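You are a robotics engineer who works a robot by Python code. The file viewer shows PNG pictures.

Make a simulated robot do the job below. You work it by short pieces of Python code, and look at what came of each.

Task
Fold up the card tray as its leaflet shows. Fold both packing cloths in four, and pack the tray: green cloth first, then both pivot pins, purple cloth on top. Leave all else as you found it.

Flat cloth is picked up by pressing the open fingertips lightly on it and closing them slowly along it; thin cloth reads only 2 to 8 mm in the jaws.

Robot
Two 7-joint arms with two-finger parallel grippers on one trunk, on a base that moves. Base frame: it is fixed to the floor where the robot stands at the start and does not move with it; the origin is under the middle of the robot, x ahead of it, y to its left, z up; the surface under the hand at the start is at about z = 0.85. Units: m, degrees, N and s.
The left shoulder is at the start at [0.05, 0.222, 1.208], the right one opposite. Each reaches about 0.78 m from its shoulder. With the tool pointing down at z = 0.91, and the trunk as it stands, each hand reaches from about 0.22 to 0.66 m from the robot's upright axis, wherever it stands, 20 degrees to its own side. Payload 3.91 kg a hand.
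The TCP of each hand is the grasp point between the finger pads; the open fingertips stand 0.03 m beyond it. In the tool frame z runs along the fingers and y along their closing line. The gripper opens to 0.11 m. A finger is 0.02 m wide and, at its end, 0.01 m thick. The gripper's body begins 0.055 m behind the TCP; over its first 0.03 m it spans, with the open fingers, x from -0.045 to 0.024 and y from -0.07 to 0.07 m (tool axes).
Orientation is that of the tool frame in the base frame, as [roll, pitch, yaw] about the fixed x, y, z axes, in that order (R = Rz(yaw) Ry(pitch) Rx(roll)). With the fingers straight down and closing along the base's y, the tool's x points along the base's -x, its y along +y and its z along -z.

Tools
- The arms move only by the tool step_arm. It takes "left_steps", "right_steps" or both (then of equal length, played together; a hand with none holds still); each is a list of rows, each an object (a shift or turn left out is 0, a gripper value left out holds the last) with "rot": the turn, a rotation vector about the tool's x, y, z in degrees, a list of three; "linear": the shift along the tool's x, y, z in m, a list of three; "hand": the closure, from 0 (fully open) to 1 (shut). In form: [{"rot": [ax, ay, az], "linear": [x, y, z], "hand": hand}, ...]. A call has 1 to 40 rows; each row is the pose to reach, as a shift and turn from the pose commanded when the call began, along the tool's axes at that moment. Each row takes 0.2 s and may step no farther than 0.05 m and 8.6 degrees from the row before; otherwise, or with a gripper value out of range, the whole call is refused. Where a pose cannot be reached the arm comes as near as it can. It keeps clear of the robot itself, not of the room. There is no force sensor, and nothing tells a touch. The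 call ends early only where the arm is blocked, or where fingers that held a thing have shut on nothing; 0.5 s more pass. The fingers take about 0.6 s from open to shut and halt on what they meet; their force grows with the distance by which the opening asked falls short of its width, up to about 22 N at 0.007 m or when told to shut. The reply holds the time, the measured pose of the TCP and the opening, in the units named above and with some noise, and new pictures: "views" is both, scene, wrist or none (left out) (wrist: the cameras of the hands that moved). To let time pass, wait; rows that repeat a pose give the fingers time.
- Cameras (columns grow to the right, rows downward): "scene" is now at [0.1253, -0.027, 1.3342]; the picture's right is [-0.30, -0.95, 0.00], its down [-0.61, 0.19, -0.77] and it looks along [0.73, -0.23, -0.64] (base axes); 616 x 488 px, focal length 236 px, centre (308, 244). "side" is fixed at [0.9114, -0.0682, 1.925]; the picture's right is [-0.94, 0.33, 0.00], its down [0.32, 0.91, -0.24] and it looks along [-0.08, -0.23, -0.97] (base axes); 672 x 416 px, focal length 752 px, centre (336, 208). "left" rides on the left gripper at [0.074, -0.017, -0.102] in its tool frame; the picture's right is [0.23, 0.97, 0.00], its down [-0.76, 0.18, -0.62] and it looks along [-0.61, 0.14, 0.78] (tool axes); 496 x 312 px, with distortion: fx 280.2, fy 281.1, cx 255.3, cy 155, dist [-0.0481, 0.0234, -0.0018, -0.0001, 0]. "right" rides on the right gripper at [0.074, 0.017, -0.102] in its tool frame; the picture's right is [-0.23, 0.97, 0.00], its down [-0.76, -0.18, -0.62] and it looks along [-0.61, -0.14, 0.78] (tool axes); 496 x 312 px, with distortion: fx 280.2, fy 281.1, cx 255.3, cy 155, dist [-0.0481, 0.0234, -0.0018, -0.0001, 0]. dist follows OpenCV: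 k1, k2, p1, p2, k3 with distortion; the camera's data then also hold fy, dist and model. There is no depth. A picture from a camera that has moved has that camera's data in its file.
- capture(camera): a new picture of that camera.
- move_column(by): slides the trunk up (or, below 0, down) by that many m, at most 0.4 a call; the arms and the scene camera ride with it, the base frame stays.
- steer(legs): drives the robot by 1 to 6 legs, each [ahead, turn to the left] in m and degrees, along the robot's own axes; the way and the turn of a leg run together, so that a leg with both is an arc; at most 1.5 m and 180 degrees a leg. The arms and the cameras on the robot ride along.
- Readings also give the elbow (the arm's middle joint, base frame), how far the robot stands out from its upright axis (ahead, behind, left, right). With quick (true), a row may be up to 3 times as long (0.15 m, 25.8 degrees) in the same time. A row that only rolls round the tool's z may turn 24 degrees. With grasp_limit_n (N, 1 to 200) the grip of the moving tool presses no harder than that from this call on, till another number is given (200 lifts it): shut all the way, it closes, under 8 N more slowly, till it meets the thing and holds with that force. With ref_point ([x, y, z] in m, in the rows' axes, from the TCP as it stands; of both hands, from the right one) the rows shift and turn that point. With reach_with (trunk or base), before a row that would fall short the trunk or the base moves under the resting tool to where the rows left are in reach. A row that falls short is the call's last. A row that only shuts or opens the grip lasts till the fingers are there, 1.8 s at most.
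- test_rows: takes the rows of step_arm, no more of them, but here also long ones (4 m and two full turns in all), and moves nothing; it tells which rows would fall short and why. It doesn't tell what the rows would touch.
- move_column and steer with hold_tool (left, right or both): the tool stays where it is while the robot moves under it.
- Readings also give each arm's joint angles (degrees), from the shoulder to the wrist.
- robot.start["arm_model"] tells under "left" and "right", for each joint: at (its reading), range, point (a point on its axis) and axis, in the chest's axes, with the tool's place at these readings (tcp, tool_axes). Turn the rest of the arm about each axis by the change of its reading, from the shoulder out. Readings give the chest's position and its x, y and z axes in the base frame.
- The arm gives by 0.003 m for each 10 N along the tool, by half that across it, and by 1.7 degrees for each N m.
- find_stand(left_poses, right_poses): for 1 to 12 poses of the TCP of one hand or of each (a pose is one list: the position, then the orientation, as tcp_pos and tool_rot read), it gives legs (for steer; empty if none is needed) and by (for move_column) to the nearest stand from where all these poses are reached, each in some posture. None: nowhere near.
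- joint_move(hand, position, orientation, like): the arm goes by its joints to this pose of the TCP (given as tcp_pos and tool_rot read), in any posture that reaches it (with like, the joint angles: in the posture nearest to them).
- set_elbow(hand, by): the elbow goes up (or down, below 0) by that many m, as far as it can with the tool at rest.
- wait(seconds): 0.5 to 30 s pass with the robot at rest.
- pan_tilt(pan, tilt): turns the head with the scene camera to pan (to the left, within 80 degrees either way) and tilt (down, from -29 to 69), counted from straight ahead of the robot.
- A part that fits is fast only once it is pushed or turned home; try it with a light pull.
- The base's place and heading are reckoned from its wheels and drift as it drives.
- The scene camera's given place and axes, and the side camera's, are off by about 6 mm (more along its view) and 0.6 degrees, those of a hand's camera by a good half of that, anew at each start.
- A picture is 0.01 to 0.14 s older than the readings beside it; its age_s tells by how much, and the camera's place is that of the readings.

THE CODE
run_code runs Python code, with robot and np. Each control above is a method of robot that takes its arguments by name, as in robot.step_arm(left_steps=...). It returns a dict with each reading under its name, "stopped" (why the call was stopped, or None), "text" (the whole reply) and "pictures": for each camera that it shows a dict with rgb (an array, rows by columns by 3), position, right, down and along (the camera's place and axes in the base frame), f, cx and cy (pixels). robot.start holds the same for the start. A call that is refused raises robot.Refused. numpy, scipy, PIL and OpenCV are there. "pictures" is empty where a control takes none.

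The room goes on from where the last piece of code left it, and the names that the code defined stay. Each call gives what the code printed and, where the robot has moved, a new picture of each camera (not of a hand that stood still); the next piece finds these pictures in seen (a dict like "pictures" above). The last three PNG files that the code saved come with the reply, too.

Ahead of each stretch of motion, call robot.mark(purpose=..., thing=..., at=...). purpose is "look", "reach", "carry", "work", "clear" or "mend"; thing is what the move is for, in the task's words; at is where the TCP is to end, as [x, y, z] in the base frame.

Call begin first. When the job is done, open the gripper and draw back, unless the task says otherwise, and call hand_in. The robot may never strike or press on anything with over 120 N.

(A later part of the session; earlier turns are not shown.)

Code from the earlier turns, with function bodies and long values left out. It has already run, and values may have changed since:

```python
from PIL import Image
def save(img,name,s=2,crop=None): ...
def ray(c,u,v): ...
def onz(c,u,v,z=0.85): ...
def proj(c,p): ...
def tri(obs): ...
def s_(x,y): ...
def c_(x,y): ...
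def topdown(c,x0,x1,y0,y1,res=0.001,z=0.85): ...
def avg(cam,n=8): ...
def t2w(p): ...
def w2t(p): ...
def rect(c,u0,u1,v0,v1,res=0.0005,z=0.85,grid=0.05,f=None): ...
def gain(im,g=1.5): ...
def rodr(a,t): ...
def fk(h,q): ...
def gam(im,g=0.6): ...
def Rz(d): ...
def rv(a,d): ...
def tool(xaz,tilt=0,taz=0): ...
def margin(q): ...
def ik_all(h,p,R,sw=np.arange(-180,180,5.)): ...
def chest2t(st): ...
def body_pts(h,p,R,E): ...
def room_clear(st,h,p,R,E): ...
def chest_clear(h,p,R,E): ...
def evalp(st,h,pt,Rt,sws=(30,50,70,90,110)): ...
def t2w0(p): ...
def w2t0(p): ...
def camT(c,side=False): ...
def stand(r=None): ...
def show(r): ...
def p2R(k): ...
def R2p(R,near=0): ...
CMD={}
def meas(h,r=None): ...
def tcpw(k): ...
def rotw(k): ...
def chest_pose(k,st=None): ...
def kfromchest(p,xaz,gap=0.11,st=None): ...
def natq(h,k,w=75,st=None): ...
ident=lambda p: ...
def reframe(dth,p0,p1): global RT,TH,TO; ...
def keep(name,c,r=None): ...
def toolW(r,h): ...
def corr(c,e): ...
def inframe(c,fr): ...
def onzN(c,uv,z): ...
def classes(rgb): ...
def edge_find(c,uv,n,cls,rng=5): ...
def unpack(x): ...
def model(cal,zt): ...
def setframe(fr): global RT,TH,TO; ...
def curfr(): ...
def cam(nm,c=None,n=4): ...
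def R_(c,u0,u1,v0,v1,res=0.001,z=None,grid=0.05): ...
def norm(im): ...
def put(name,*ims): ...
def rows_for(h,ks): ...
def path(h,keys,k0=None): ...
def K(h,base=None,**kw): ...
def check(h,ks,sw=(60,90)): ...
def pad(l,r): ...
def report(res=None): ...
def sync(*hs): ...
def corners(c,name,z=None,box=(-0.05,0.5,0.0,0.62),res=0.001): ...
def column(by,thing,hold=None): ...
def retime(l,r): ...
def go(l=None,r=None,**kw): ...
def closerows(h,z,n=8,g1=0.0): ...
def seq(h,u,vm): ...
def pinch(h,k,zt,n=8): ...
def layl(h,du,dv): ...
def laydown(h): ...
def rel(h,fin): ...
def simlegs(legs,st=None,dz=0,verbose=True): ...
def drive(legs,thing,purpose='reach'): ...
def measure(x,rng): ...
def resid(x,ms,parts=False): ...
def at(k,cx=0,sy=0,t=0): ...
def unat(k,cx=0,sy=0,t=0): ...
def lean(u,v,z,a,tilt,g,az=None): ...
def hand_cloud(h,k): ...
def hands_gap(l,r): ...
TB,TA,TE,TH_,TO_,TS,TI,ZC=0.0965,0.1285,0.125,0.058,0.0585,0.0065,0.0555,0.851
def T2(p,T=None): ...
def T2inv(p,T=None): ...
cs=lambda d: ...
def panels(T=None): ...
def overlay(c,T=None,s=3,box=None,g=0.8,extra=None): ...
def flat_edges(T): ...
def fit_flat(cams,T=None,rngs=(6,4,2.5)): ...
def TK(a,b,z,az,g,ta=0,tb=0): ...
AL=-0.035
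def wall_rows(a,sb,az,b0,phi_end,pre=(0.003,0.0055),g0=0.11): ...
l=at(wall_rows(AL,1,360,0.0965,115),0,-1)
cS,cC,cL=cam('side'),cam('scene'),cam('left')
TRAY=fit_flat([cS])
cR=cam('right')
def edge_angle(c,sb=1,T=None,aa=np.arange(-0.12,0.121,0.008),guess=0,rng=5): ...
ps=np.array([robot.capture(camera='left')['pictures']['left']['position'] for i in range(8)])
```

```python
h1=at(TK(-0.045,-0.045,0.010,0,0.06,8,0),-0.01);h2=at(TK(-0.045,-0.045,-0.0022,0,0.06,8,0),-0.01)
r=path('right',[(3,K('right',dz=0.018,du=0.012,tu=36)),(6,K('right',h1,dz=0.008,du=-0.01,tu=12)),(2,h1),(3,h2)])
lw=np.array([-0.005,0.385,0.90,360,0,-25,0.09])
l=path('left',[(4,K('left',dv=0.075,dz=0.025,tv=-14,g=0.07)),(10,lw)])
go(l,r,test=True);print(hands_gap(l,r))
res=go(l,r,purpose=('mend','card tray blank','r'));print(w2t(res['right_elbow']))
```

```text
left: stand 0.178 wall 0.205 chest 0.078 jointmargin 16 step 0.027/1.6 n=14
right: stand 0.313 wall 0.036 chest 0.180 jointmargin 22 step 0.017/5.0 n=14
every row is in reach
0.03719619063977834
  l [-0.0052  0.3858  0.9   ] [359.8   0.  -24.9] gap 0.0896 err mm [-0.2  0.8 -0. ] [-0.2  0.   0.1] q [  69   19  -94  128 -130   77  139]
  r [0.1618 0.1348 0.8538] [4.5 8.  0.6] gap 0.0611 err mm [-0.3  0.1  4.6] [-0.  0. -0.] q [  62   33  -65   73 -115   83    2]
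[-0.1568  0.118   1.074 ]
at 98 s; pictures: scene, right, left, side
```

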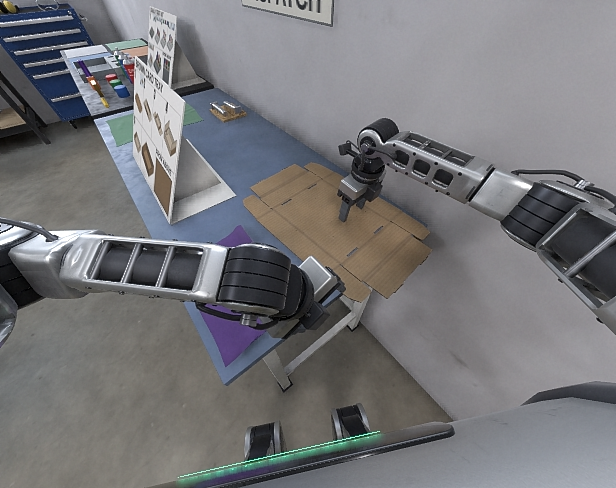

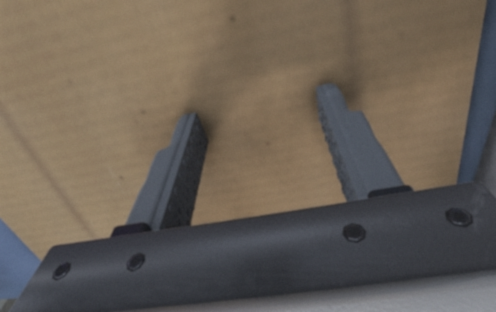

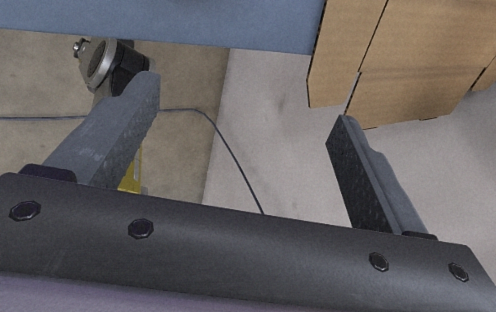

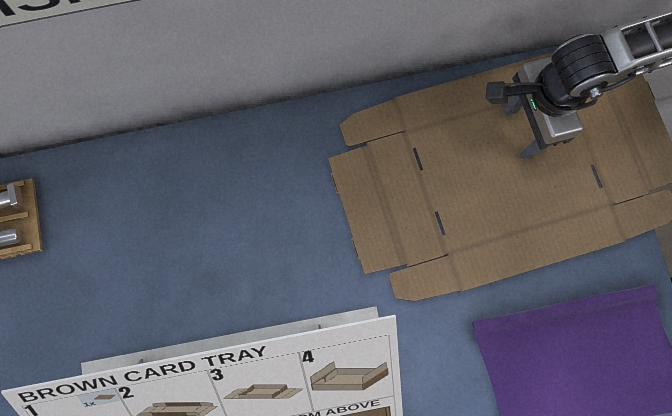

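```python
r=path('right',[(11,at(lean(0.050,0.170,0.8478,-2.5,8,0.06),-0.01))])
res=go(None,r,purpose=('carry','card tray blank'));print(w2t(res['right_elbow']))
TRAY=dict(TRAY,u=0.10,v=0.212,yaw=-2)
cS,cC,cL=cam('side'),cam('scene'),cam('left')
TRAY=fit_flat([cS],rngs=(12,9,6,3))
Image.fromarray(overlay(cS,s=4)).save('a.png');Image.fromarray(overlay(cL,s=3,box=(0,0,496,312))).save('b.png')
```

```text
l [-0.0052  0.3851  0.9   ] [359.8  -0.1 -24.8] gap 0.0896 err mm [-0.2  0.1 -0. ] [-0.2 -0.1  0.2] q [  69   19  -94  128 -130   77  139]
  r [0.0622 0.1695 0.8539] [-2.5  8.5 -0.5] gap 0.0611 err mm [ 2.3 -0.1  4.7] [ 0.   0.5 -0.1] q [  52   50  -64  105 -117   84   23]
[-0.2468  0.0876  1.069 ]
fit [0.1043 0.2125 0.3498] n [99] rms 0.1
at 100 s; pictures: scene, right, side, a.png, b.png
```

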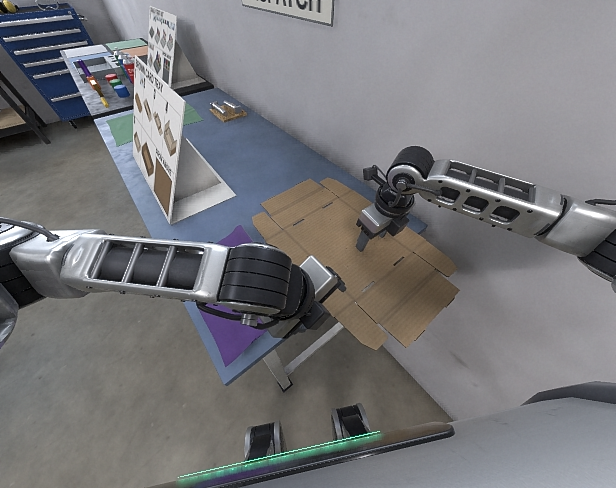

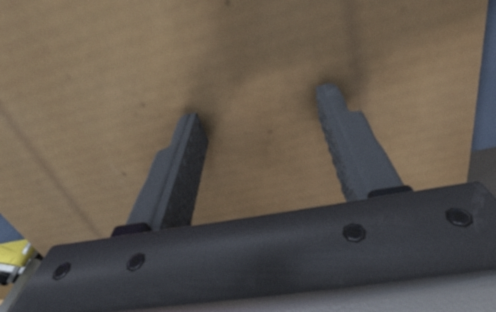

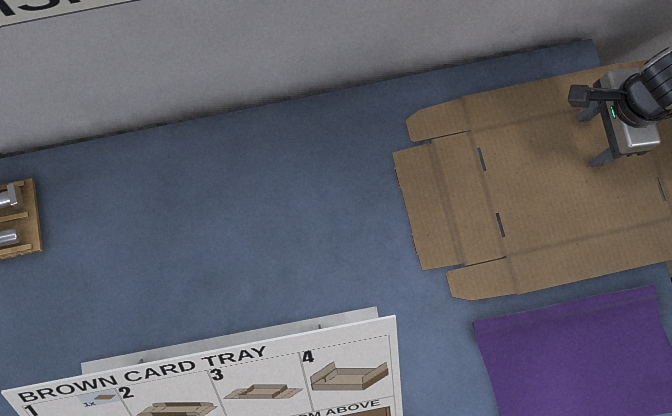

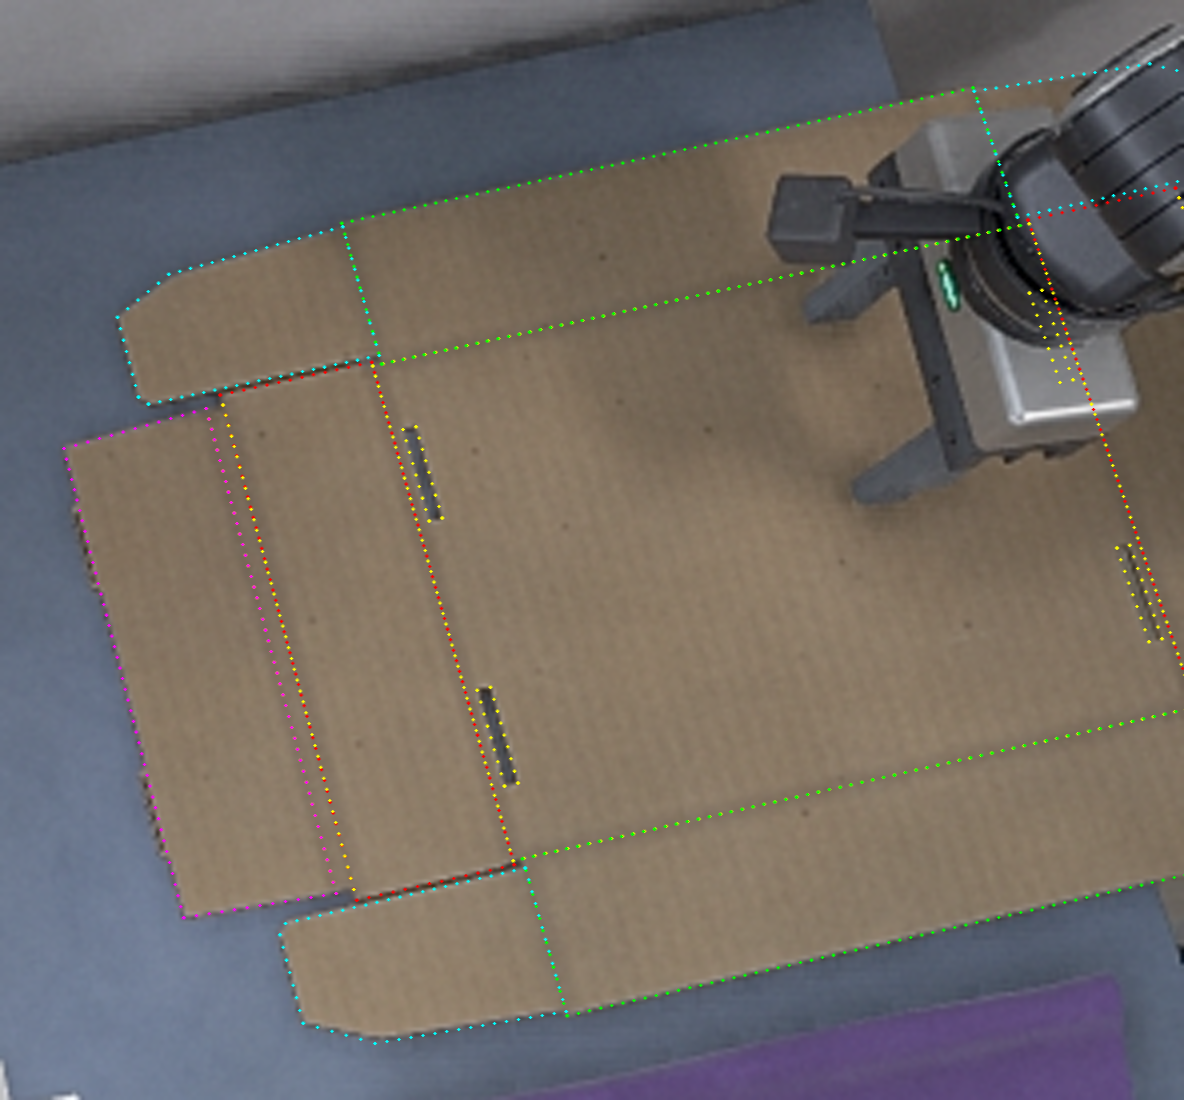

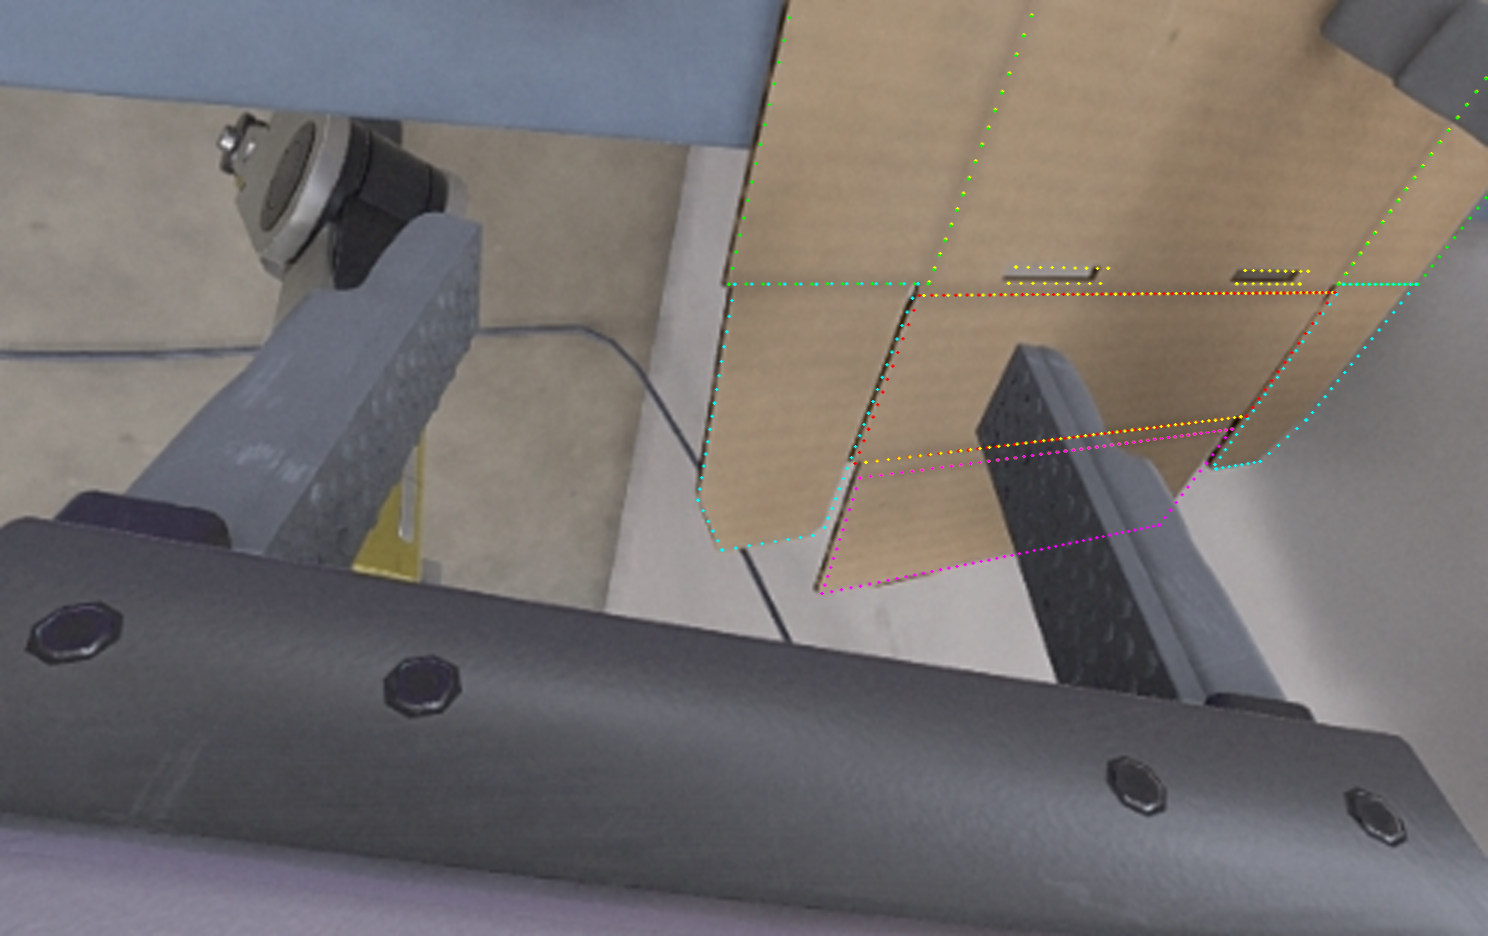

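```python
def under(a,sb,az,ph,tilt=30,g=0.06,s0=0.018,pre=0.001,out=0):
    """outer pad's tip edge while it carries the wall at angle ph"""
    c,s=cs(ph);ct,st=cs(tilt)
    if ph<=90-tilt:
        b=TB+(TH_-pre)*c+0.001*s-s0*st;z=0.001+(TH_-pre)*s-0.001*c-s0*ct
    else:
        R=TH_-pre-s0;b=TB+R*c+0.001*s;z=0.001+R*s-0.001*c
    return TK(a,sb*(b+out),z,az,g,0,-sb*tilt)
AL=-0.1125
k0=unat(CMD['left'],0,-1)
app=path('left',[(5,under(AL,1,360,0,out=0.012)),(2,under(AL,1,360,0))],k0)
arc=np.array([under(AL,1,360,p) for p in[4,11,20,30,41,52,64,76,88,99,108,113,115]])
back=np.array([under(AL,1,360,p) for p in[112,102,88,74,64]])
l=at(np.vstack([app,arc]),0,-1)
go(l,None,test=True);print(hands_gap(l,None))
res=go(l,None,purpose=('work','card tray front wall'))
cS,cC,cL=cam('side'),cam('scene'),cam('left')
TRAY['w']={1:115,-1:0};TRAY=fit_flat([cS])
Image.fromarray(overlay(cS,s=4)).save('a.png');Image.fromarray(overlay(cL,s=3,box=(0,0,496,312))).save('b.png')
```

```text
left: stand 0.275 wall 0.270 chest 0.079 jointmargin 17 step 0.018/1.5 n=20
every row is in reach
0.0023453775890820753
  l [-0.0104  0.2699  0.9026] [360.5   0.  -29.3] gap 0.0611 err mm [-1.9  3.1  0.9] [ 0.1 -0.1  0.7] q [  69    2  -91  105 -130   72  134]
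  r [0.0615 0.1678 0.8539] [-2.8  8.4 -0.6] gap 0.0602 err mm [ 1.6 -1.8  4.7] [-0.3  0.4 -0.3] q [  52   50  -64  104 -117   84   23]
fit [0.1094 0.1943 4.7463] n [63] rms 0.12
at 105 s; pictures: scene, left, side, a.png, b.png
```

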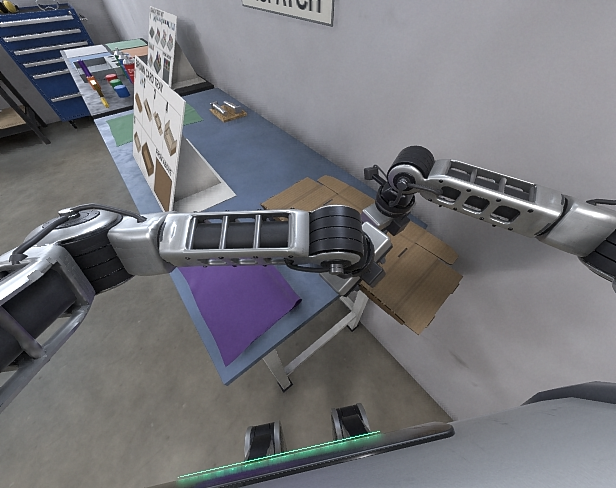

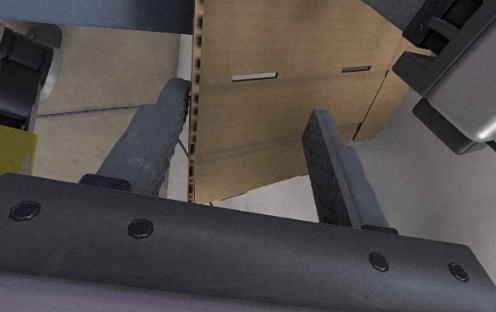

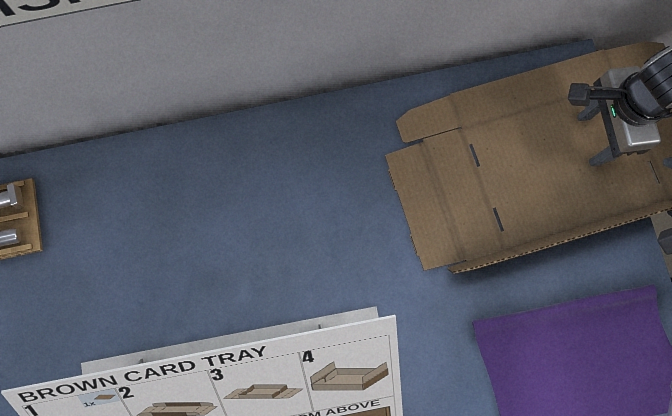

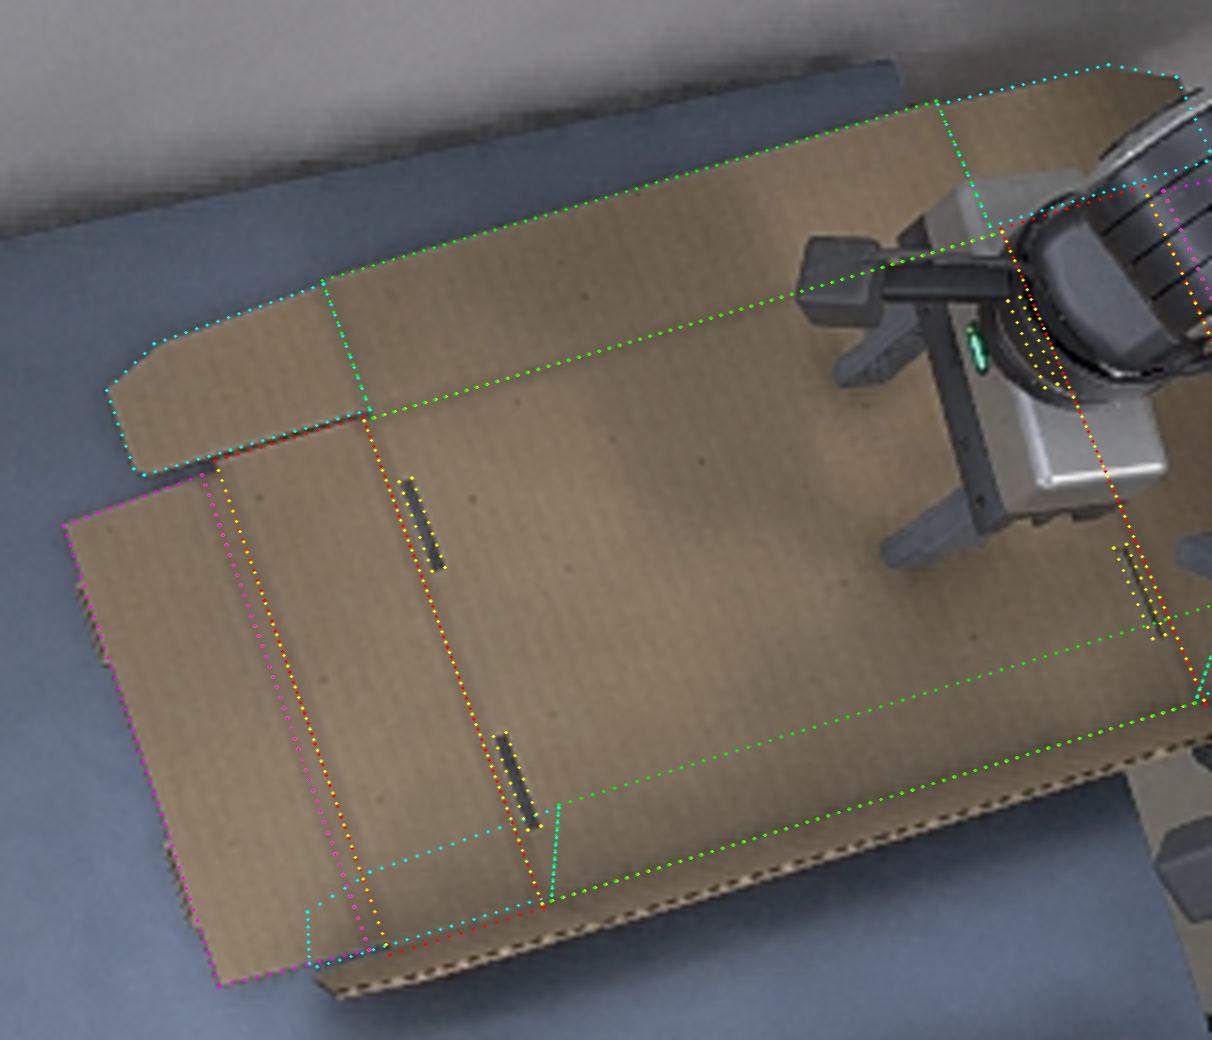

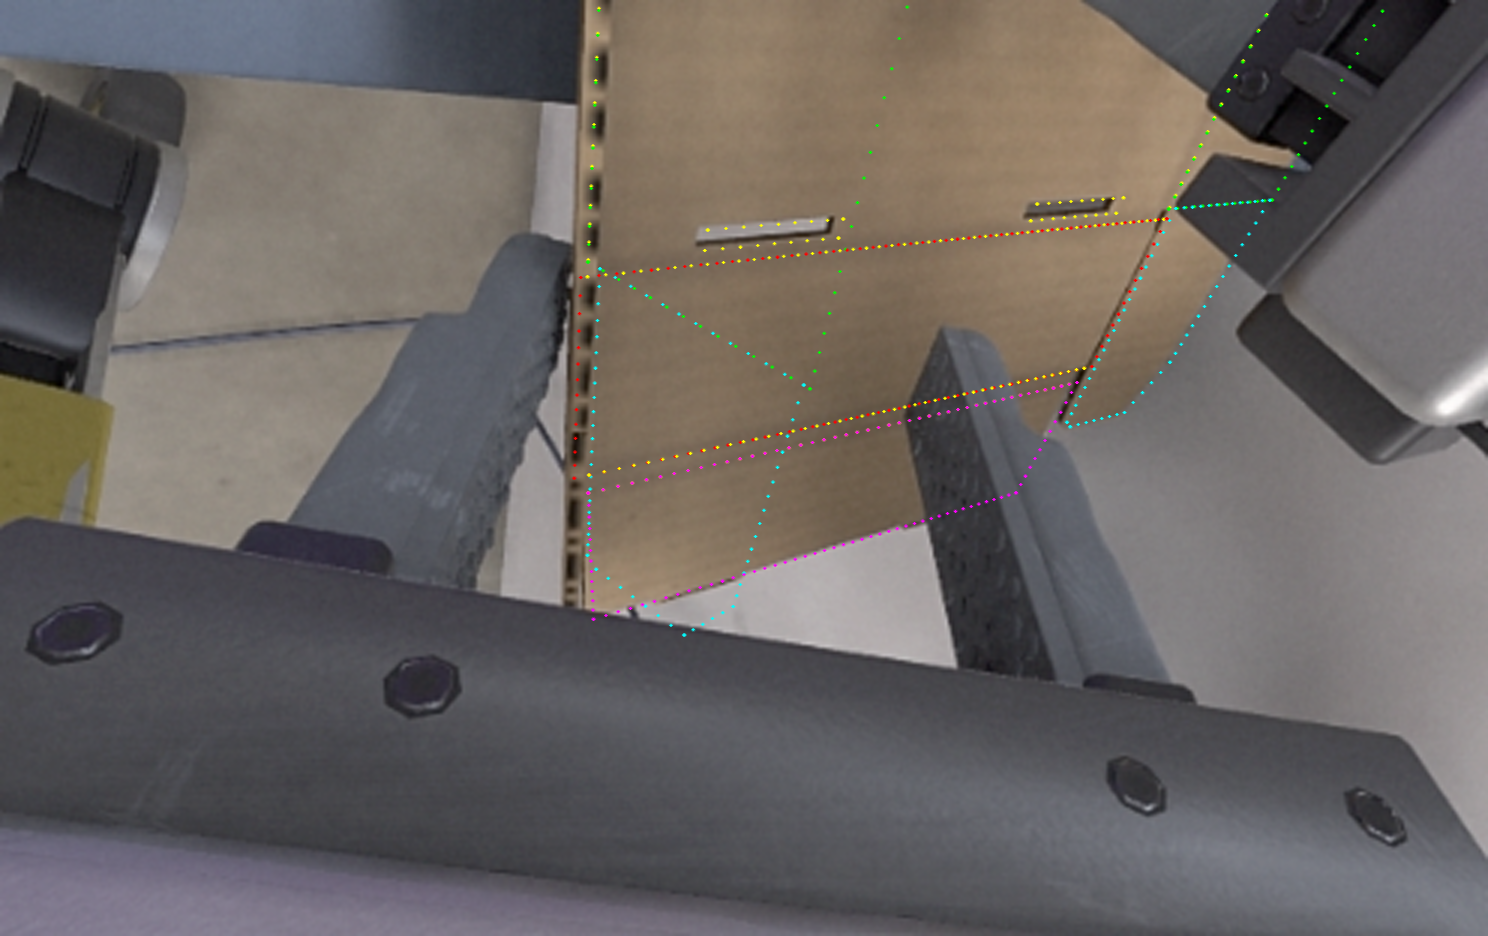

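```python
def fit_angle(cams,picks,setter,x0):
    pass
def wall_top(T,sb,aa=np.array([-0.12,0.12])):
    c,s=cs(T['w'][sb]);return T2(np.stack([aa,np.full_like(aa,sb*(TB+TH_*c)),np.full_like(aa,TH_*s)],1),T)
def angle_from_px(c,px,sb,T=None):
    """wall angle whose top edge runs through the pixel"""
    T=T or TRAY;o,d=ray(c,*px);o=T2inv(o,T);d=d@Rz(T['yaw']);best=[]
    ph=np.arange(0,170,0.25);e=(sb*(TB+TH_*np.cos(np.radians(ph)))-o[1])*d[2]-(TH_*np.sin(np.radians(ph))-o[2])*d[1]
    return [ph[i] for i in np.where(e[:-1]*e[1:]<=0)[0]]
print(angle_from_px(cL,(196.5,60),1),angle_from_px(cS,(560,240.5),1))
aNow=T2inv(unat(meas('left'),0,-1)[:3]);print(aNow)
AL=aNow[0]
k0=unat(CMD['left'],0,-1)
l=at(path('left',[(5,under(AL,1,360,32,tilt=32,g=0.07,s0=0.03))],k0),0,-1)
print(T2inv(unat(l[-1],0,-1)[:3]))
res=go(l,None,purpose=('work','card tray front wall'))
cS,cC,cL=cam('side'),cam('scene'),cam('left')
TRAY['w']={1:50,-1:0};TRAY=fit_flat([cS])
Image.fromarray(overlay(cS,s=4)).save('a.png');Image.fromarray(overlay(cL,s=3,box=(0,0,496,312))).save('b.png')
```

```text
[np.float64(69.25)] [np.float64(72.25)]
[-0.1112  0.1118  0.0367]
[-0.1112  0.1295  0.0039]
  l [-0.0101  0.2846  0.8734] [364.6   2.7 -31.9] gap 0.0685 err mm [-0.4  0.1 -0.1] [-0.1  0.   0. ] q [  64    6  -94  109 -141   71  140]
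  r [0.0614 0.1681 0.8539] [-2.7  8.3 -0.5] gap 0.0605 err mm [ 1.5 -1.5  4.7] [-0.2  0.3 -0.1] q [  52   50  -64  104 -117   84   23]
fit [0.1093 0.1944 4.8268] n [63] rms 0.08
at 106 s; pictures: scene, left, side, a.png, b.png
```

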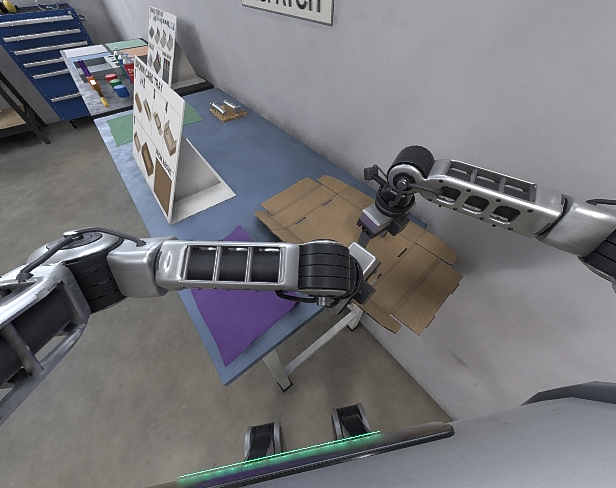

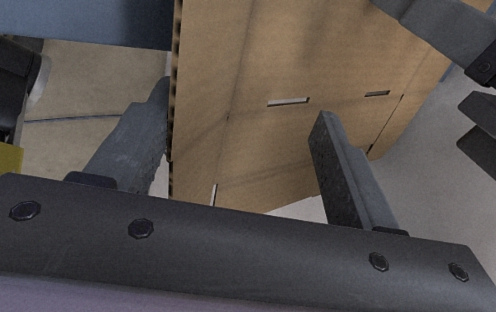

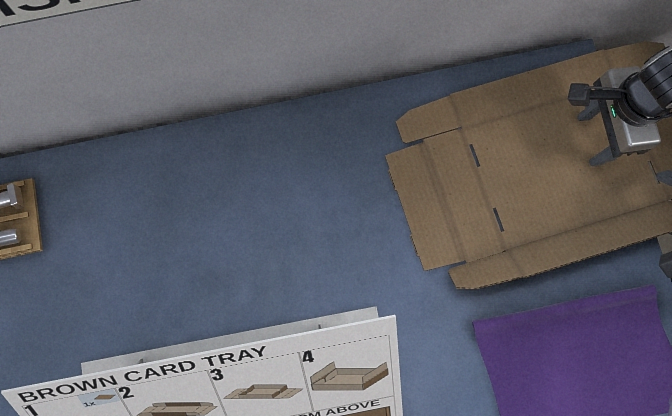

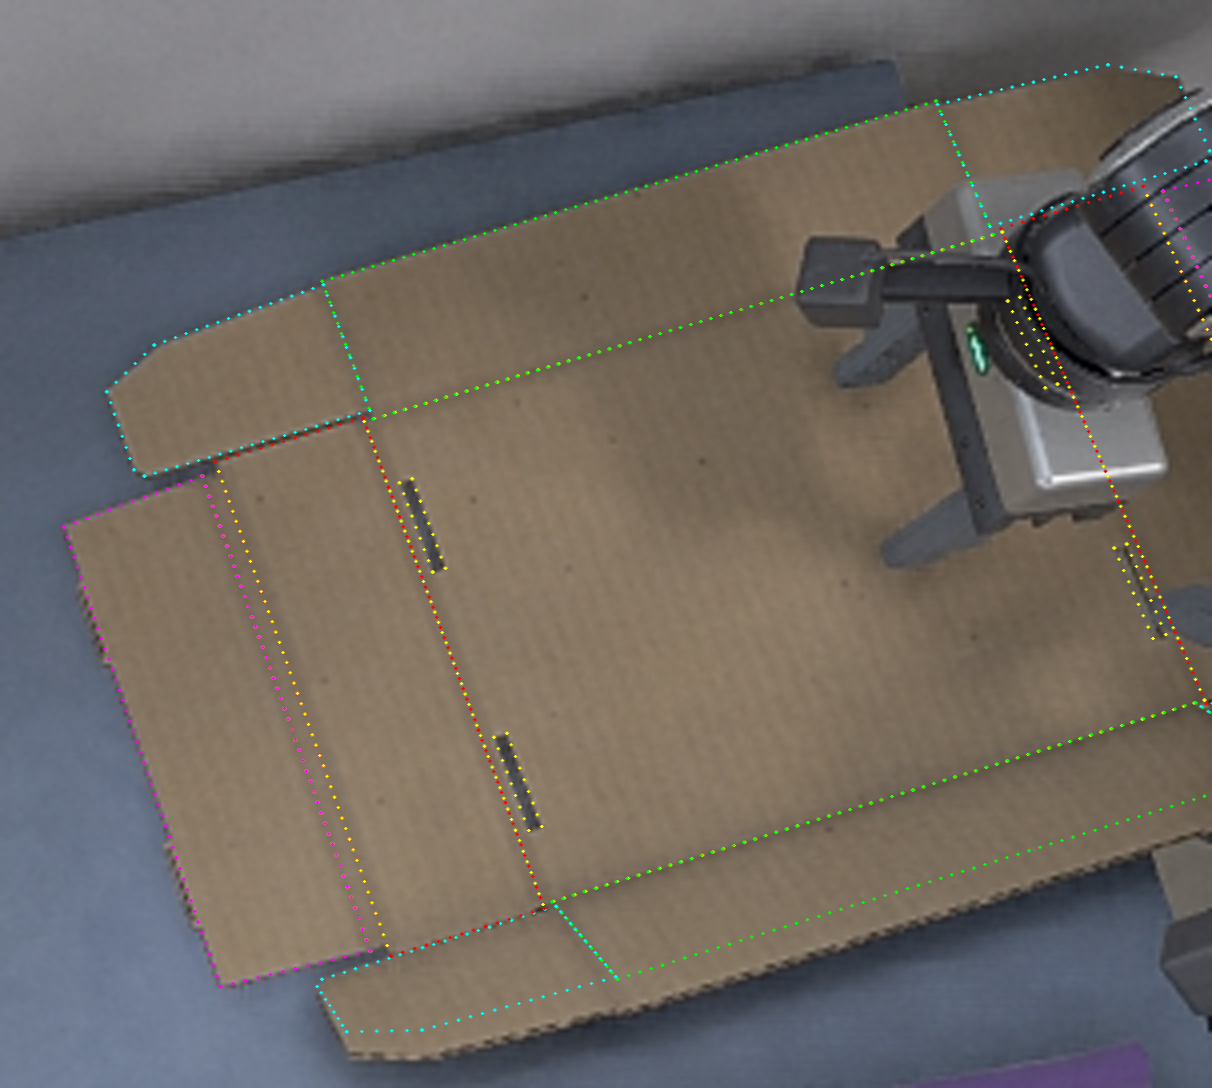

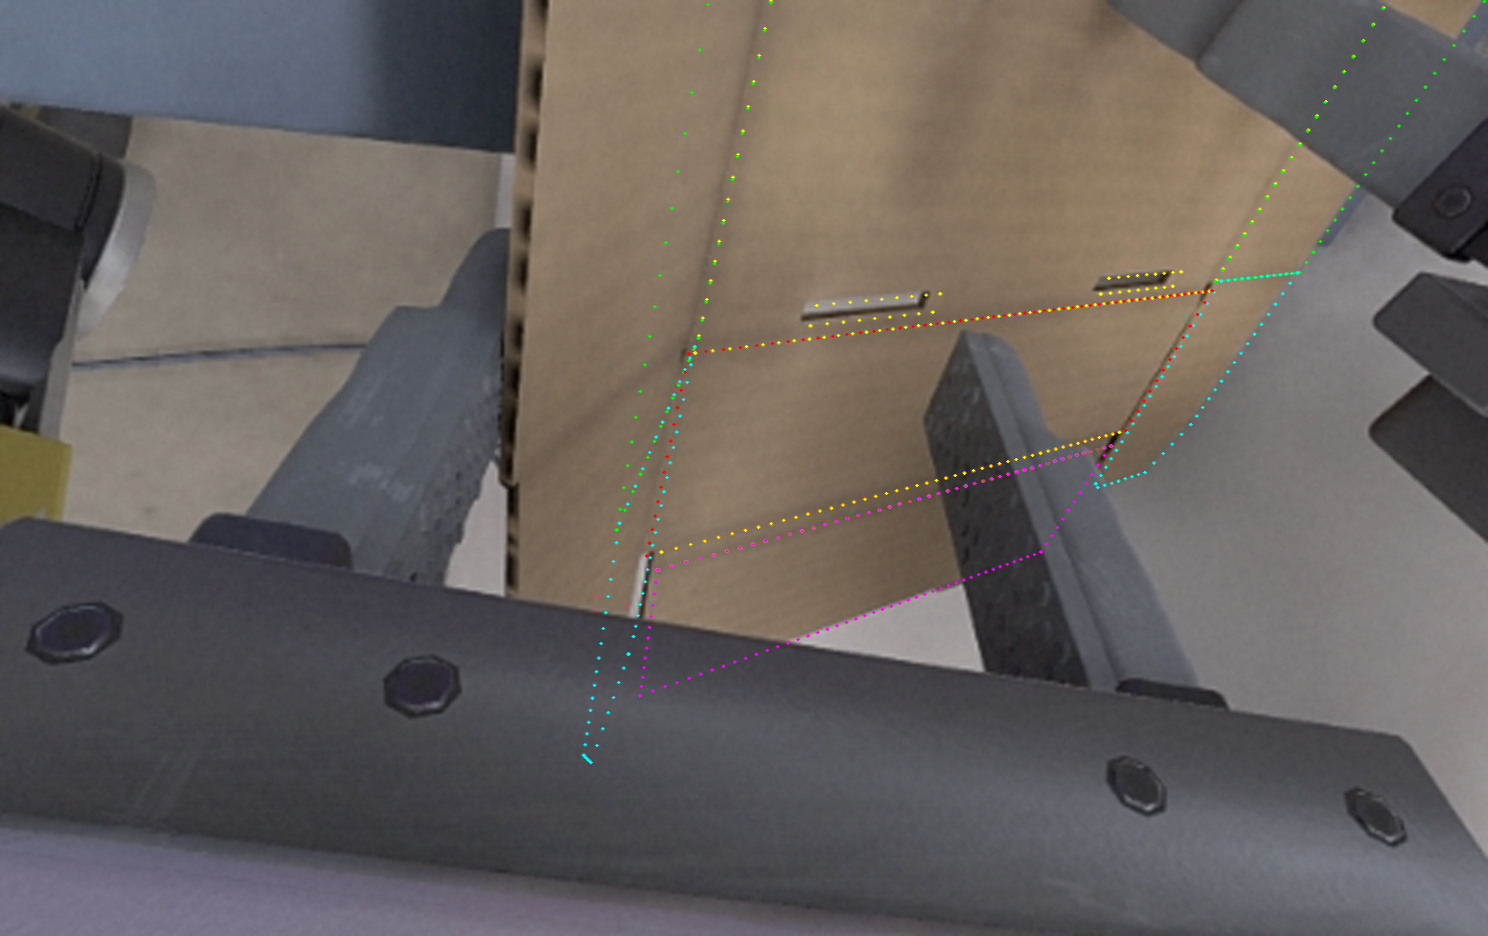

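```python
print(angle_from_px(cL,(176,60),1),angle_from_px(cS,(560,267.3),1),T2inv(meas('right')[:3]))
AL=-0.05
k0=unat(CMD['left'],0,-1);kk=under(AL,1,360,24,tilt=40,g=0.035,s0=0.018)
print(T2inv(kk[:3]))
l=at(path('left',[(2,K('left',k0,dv=0.008,dz=0.002,du=0.004,tv=-34,g=0.06)),(5,kk)],k0),0,-1)
r=path('right',[(5,K('right')),(2,K('right',dz=-0.0035))])
go(l,r,test=True);print(hands_gap(l,r))
l2=at(np.array([under(AL,1,360,p,tilt=40,g=0.035) for p in[30,50,70,90,110,130,140]]),0,-1)
print([round(hands_gap(x,r[-1]),3) for x in l2],check('left',l2))
```

```text
[np.float64(33.0)] [np.float64(30.5)] [-0.05   -0.0222  0.0029]
[-0.05    0.1374  0.0085]
left: stand 0.274 wall 0.298 chest 0.097 jointmargin 17 step 0.016/1.6 n=7
right: stand 0.372 wall 0.039 chest 0.212 jointmargin 39 step 0.002/0.0 n=7
every row is in reach
0.02699989619830957
[np.float64(0.06), np.float64(0.041), np.float64(0.028), np.float64(0.015), np.float64(0.007), np.float64(0.004), np.float64(0.006)] left: stand 0.277 wall 0.267 chest 0.118 jointmargin 18 step 0.066/8.0 n=7
at 106 s; pictures: scene, side
```

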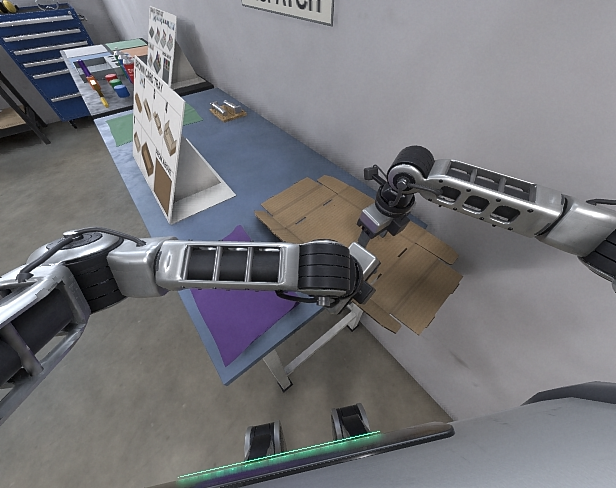

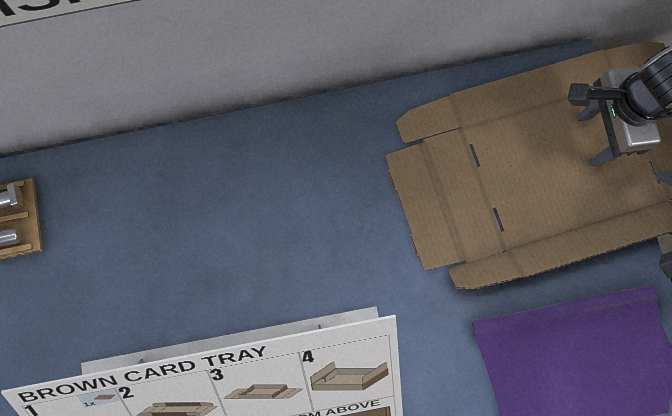

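```python
h1=at(TK(-0.025,-0.045,0.010,-90,0.10,0,6),0.01);h2=at(TK(-0.025,-0.045,-0.006,-90,0.10,0,6),0.01)
r=path('right',[(2,K('right',dz=0.018,da=-6)),(9,K('right',h1,dz=0.003,da=6)),(2,h1),(3,h2)])
AL=-0.04;kk=under(AL,1,360,24,tilt=40,g=0.035,s0=0.018)
l=at(path('left',[(2,K('left',k0,dv=0.008,dz=0.002,du=0.003,tv=-34,g=0.06)),(4,K('left',k0,dv=0.010,dz=0.004,du=0.012,tv=-38,g=0.04)),(8,kk)],k0),0,-1)
go(l,r,test=True);print(hands_gap(l,r))
l2=at(np.array([under(AL,1,360,p,tilt=40,g=0.035) for p in[30,50,70,90,110,130,140]]),0,-1)
print([round(hands_gap(x,r[-1]),3) for x in l2],check('left',l2))
if hands_gap(l,r)>0.012:
    res=go(l,r,purpose=('work','card tray front wall'));print(w2t(res['right_elbow']))
    cS,cC,cL=cam('side'),cam('scene'),cam('left')
    TRAY['w']={1:30,-1:0};TRAY=fit_flat([cS])
    Image.fromarray(overlay(cS,s=4)).save('a.png');Image.fromarray(overlay(cL,s=3,box=(0,0,496,312))).save('b.png')
```

```text
left: stand 0.274 wall 0.298 chest 0.091 jointmargin 14 step 0.010/1.3 n=17
right: stand 0.353 wall 0.037 chest 0.214 jointmargin 36 step 0.009/8.1 n=17
every row is in reach
0.02642234360706138
[np.float64(0.108), np.float64(0.091), np.float64(0.078), np.float64(0.064), np.float64(0.052), np.float64(0.044), np.float64(0.043)] left: stand 0.275 wall 0.267 chest 0.122 jointmargin 19 step 0.075/8.0 n=7
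  l [0.0592 0.3139 0.8704] [364.9   3.8 -39.8] gap 0.0346 err mm [ 0.2 -0.7 -0.3] [0.1 0.4 0. ] q [  64   21  -96  114 -146   57  138]
  r [0.0879 0.1578 0.8532] [-85.1  -0.5   5.7] gap 0.1008 err mm [0.6 0.4 8.2] [ 0.1  0.  -0.3] q [  53   38  -56   86 -113   95   94]
[-0.197   0.1098  1.052 ]
fit [0.1086 0.1936 4.8541] n [60] rms 0.1
at 110 s; pictures: scene, right, left, side, a.png, b.png
```

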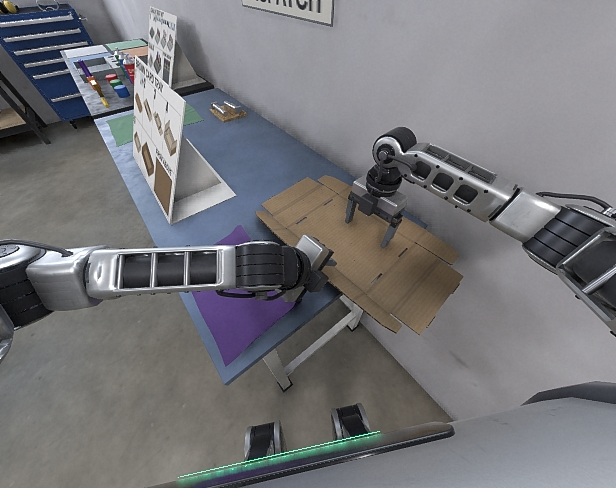

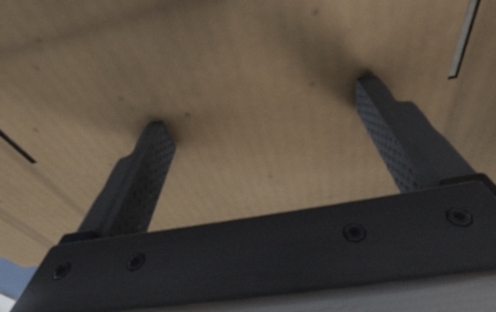

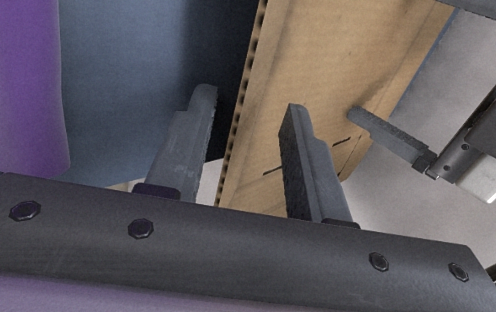

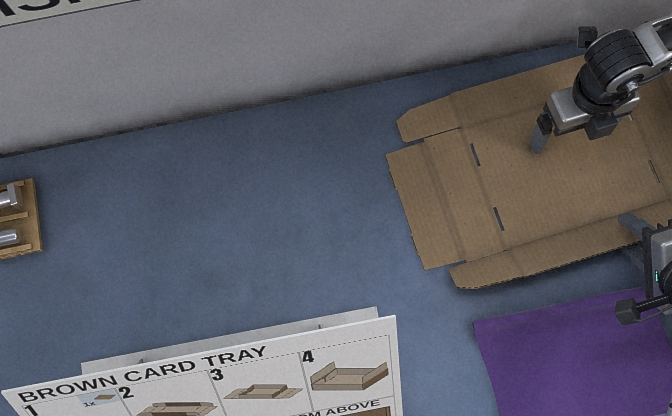

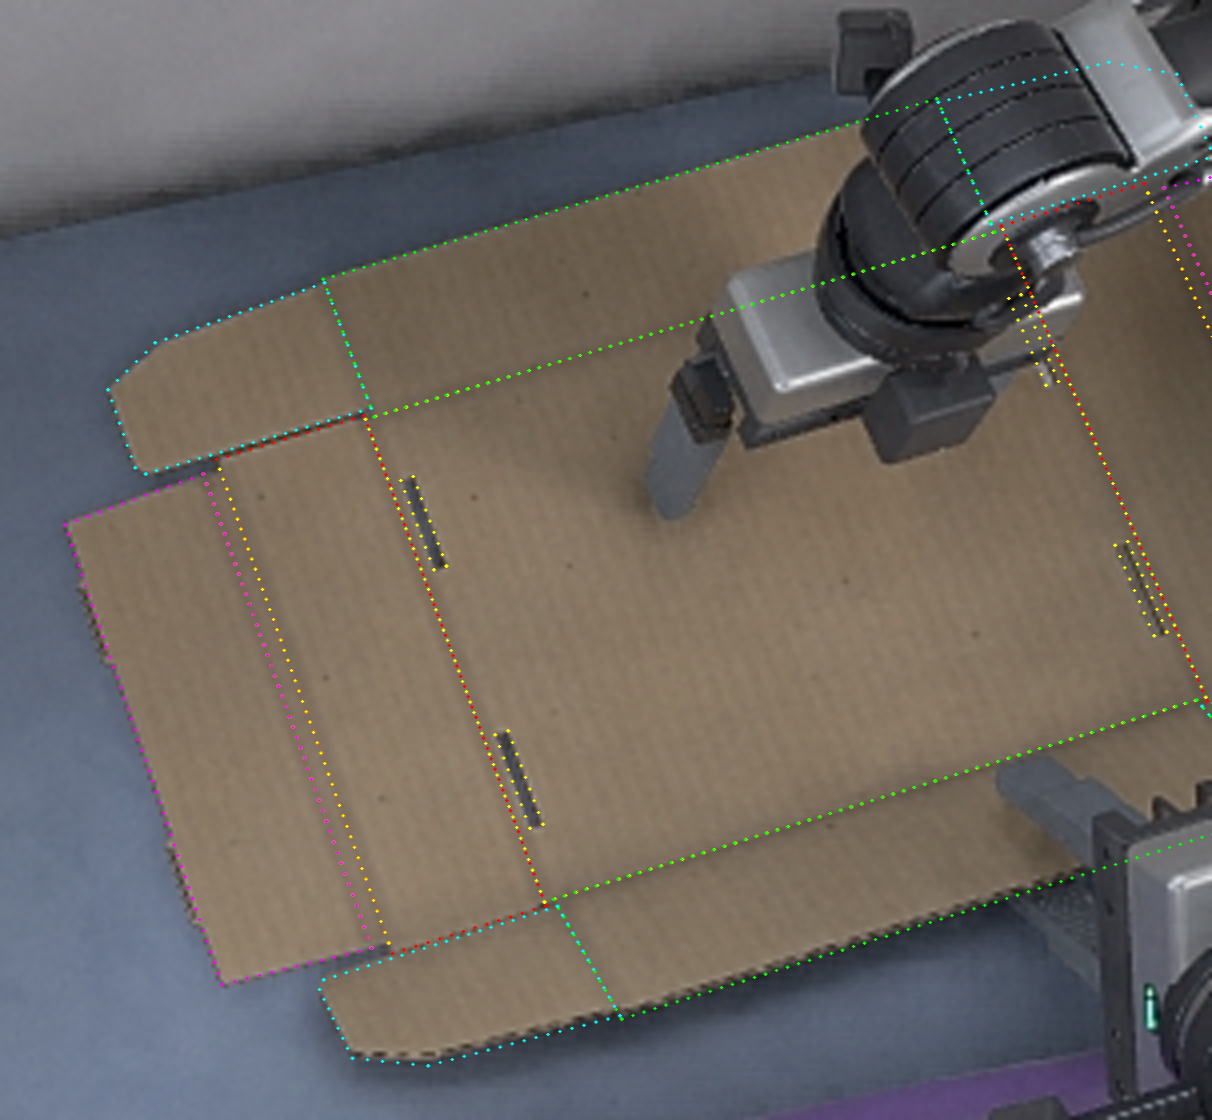

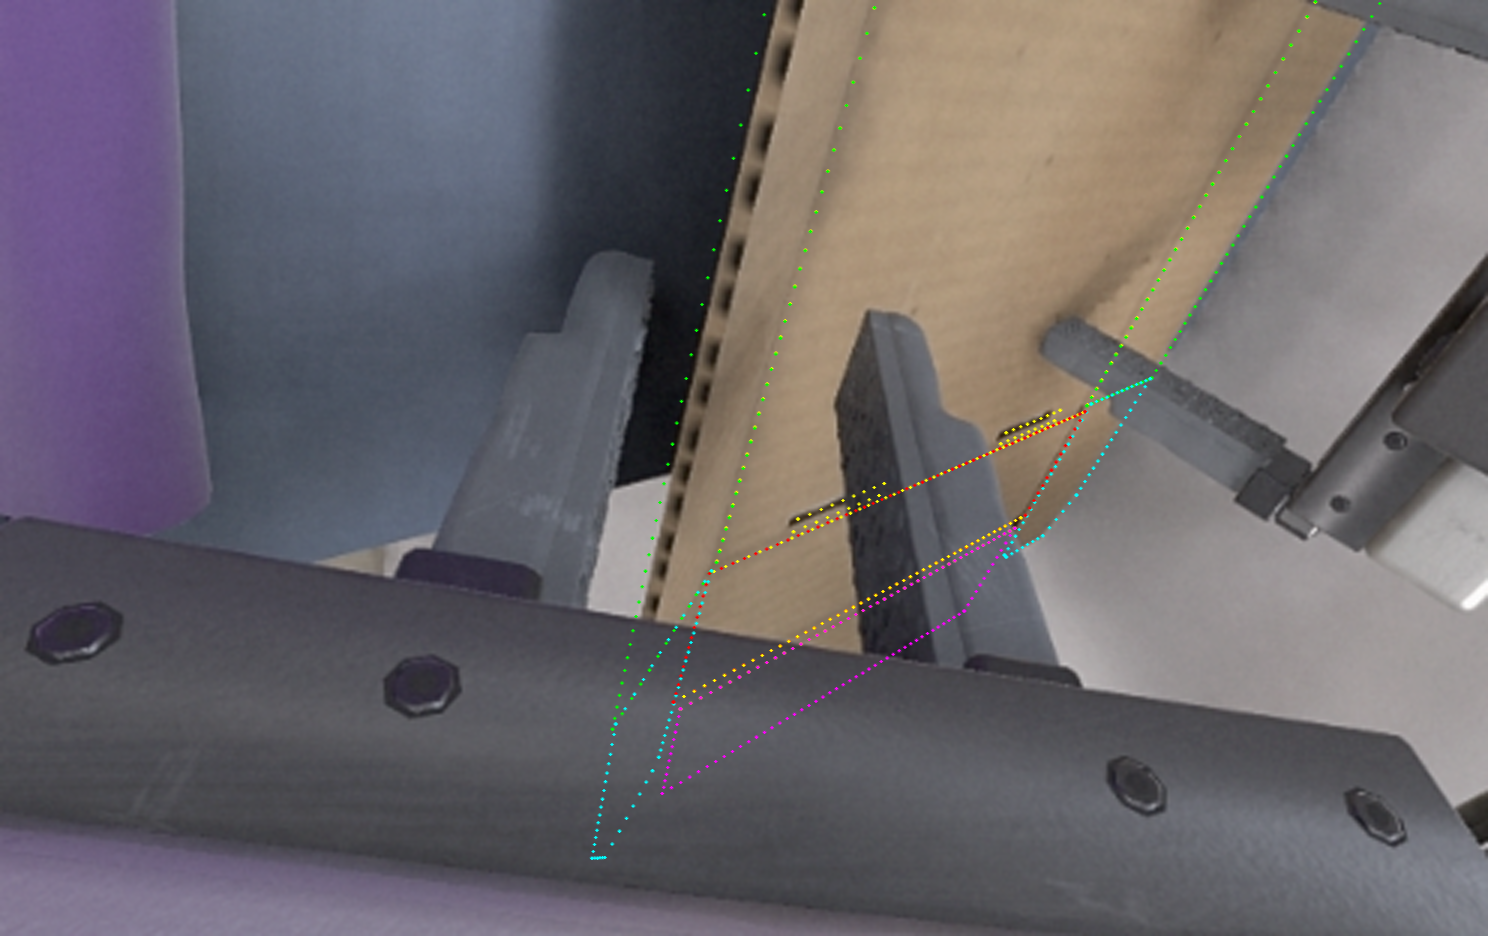

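```python
U=lambda p,**kw:under(AL,1,360,p,tilt=40,g=0.035,s0=0.013,**kw)
l=at(np.array([U(p) for p in[28,35,45,57,70,83,96,108,119,127,131,133]]),0,-1)
res=go(l,None,purpose=('work','card tray front wall'))
cS,cC,cL=cam('side'),cam('scene'),cam('left')
TRAY['w']={1:128,-1:0};TRAY=fit_flat([cS])
Image.fromarray(overlay(cS,s=4)).save('a.png');Image.fromarray(overlay(cL,s=3,box=(0,0,496,312))).save('b.png')
```

```text
l [0.0638 0.2453 0.8969] [364.9   3.4 -39.7] gap 0.0352 err mm [-0.4  1.5  1.7] [0.1 0.  0.2] q [  69   10  -92  101 -137   57  133]
  r [0.0883 0.1562 0.8532] [-85.2  -0.4   5.3] gap 0.1008 err mm [ 0.9 -1.2  8.2] [ 0.   0.1 -0.7] q [  54   38  -56   86 -113   95   94]
fit [0.1091 0.192  4.749 ] n [60] rms 0.09
at 113 s; pictures: scene, left, side, a.png, b.png
```

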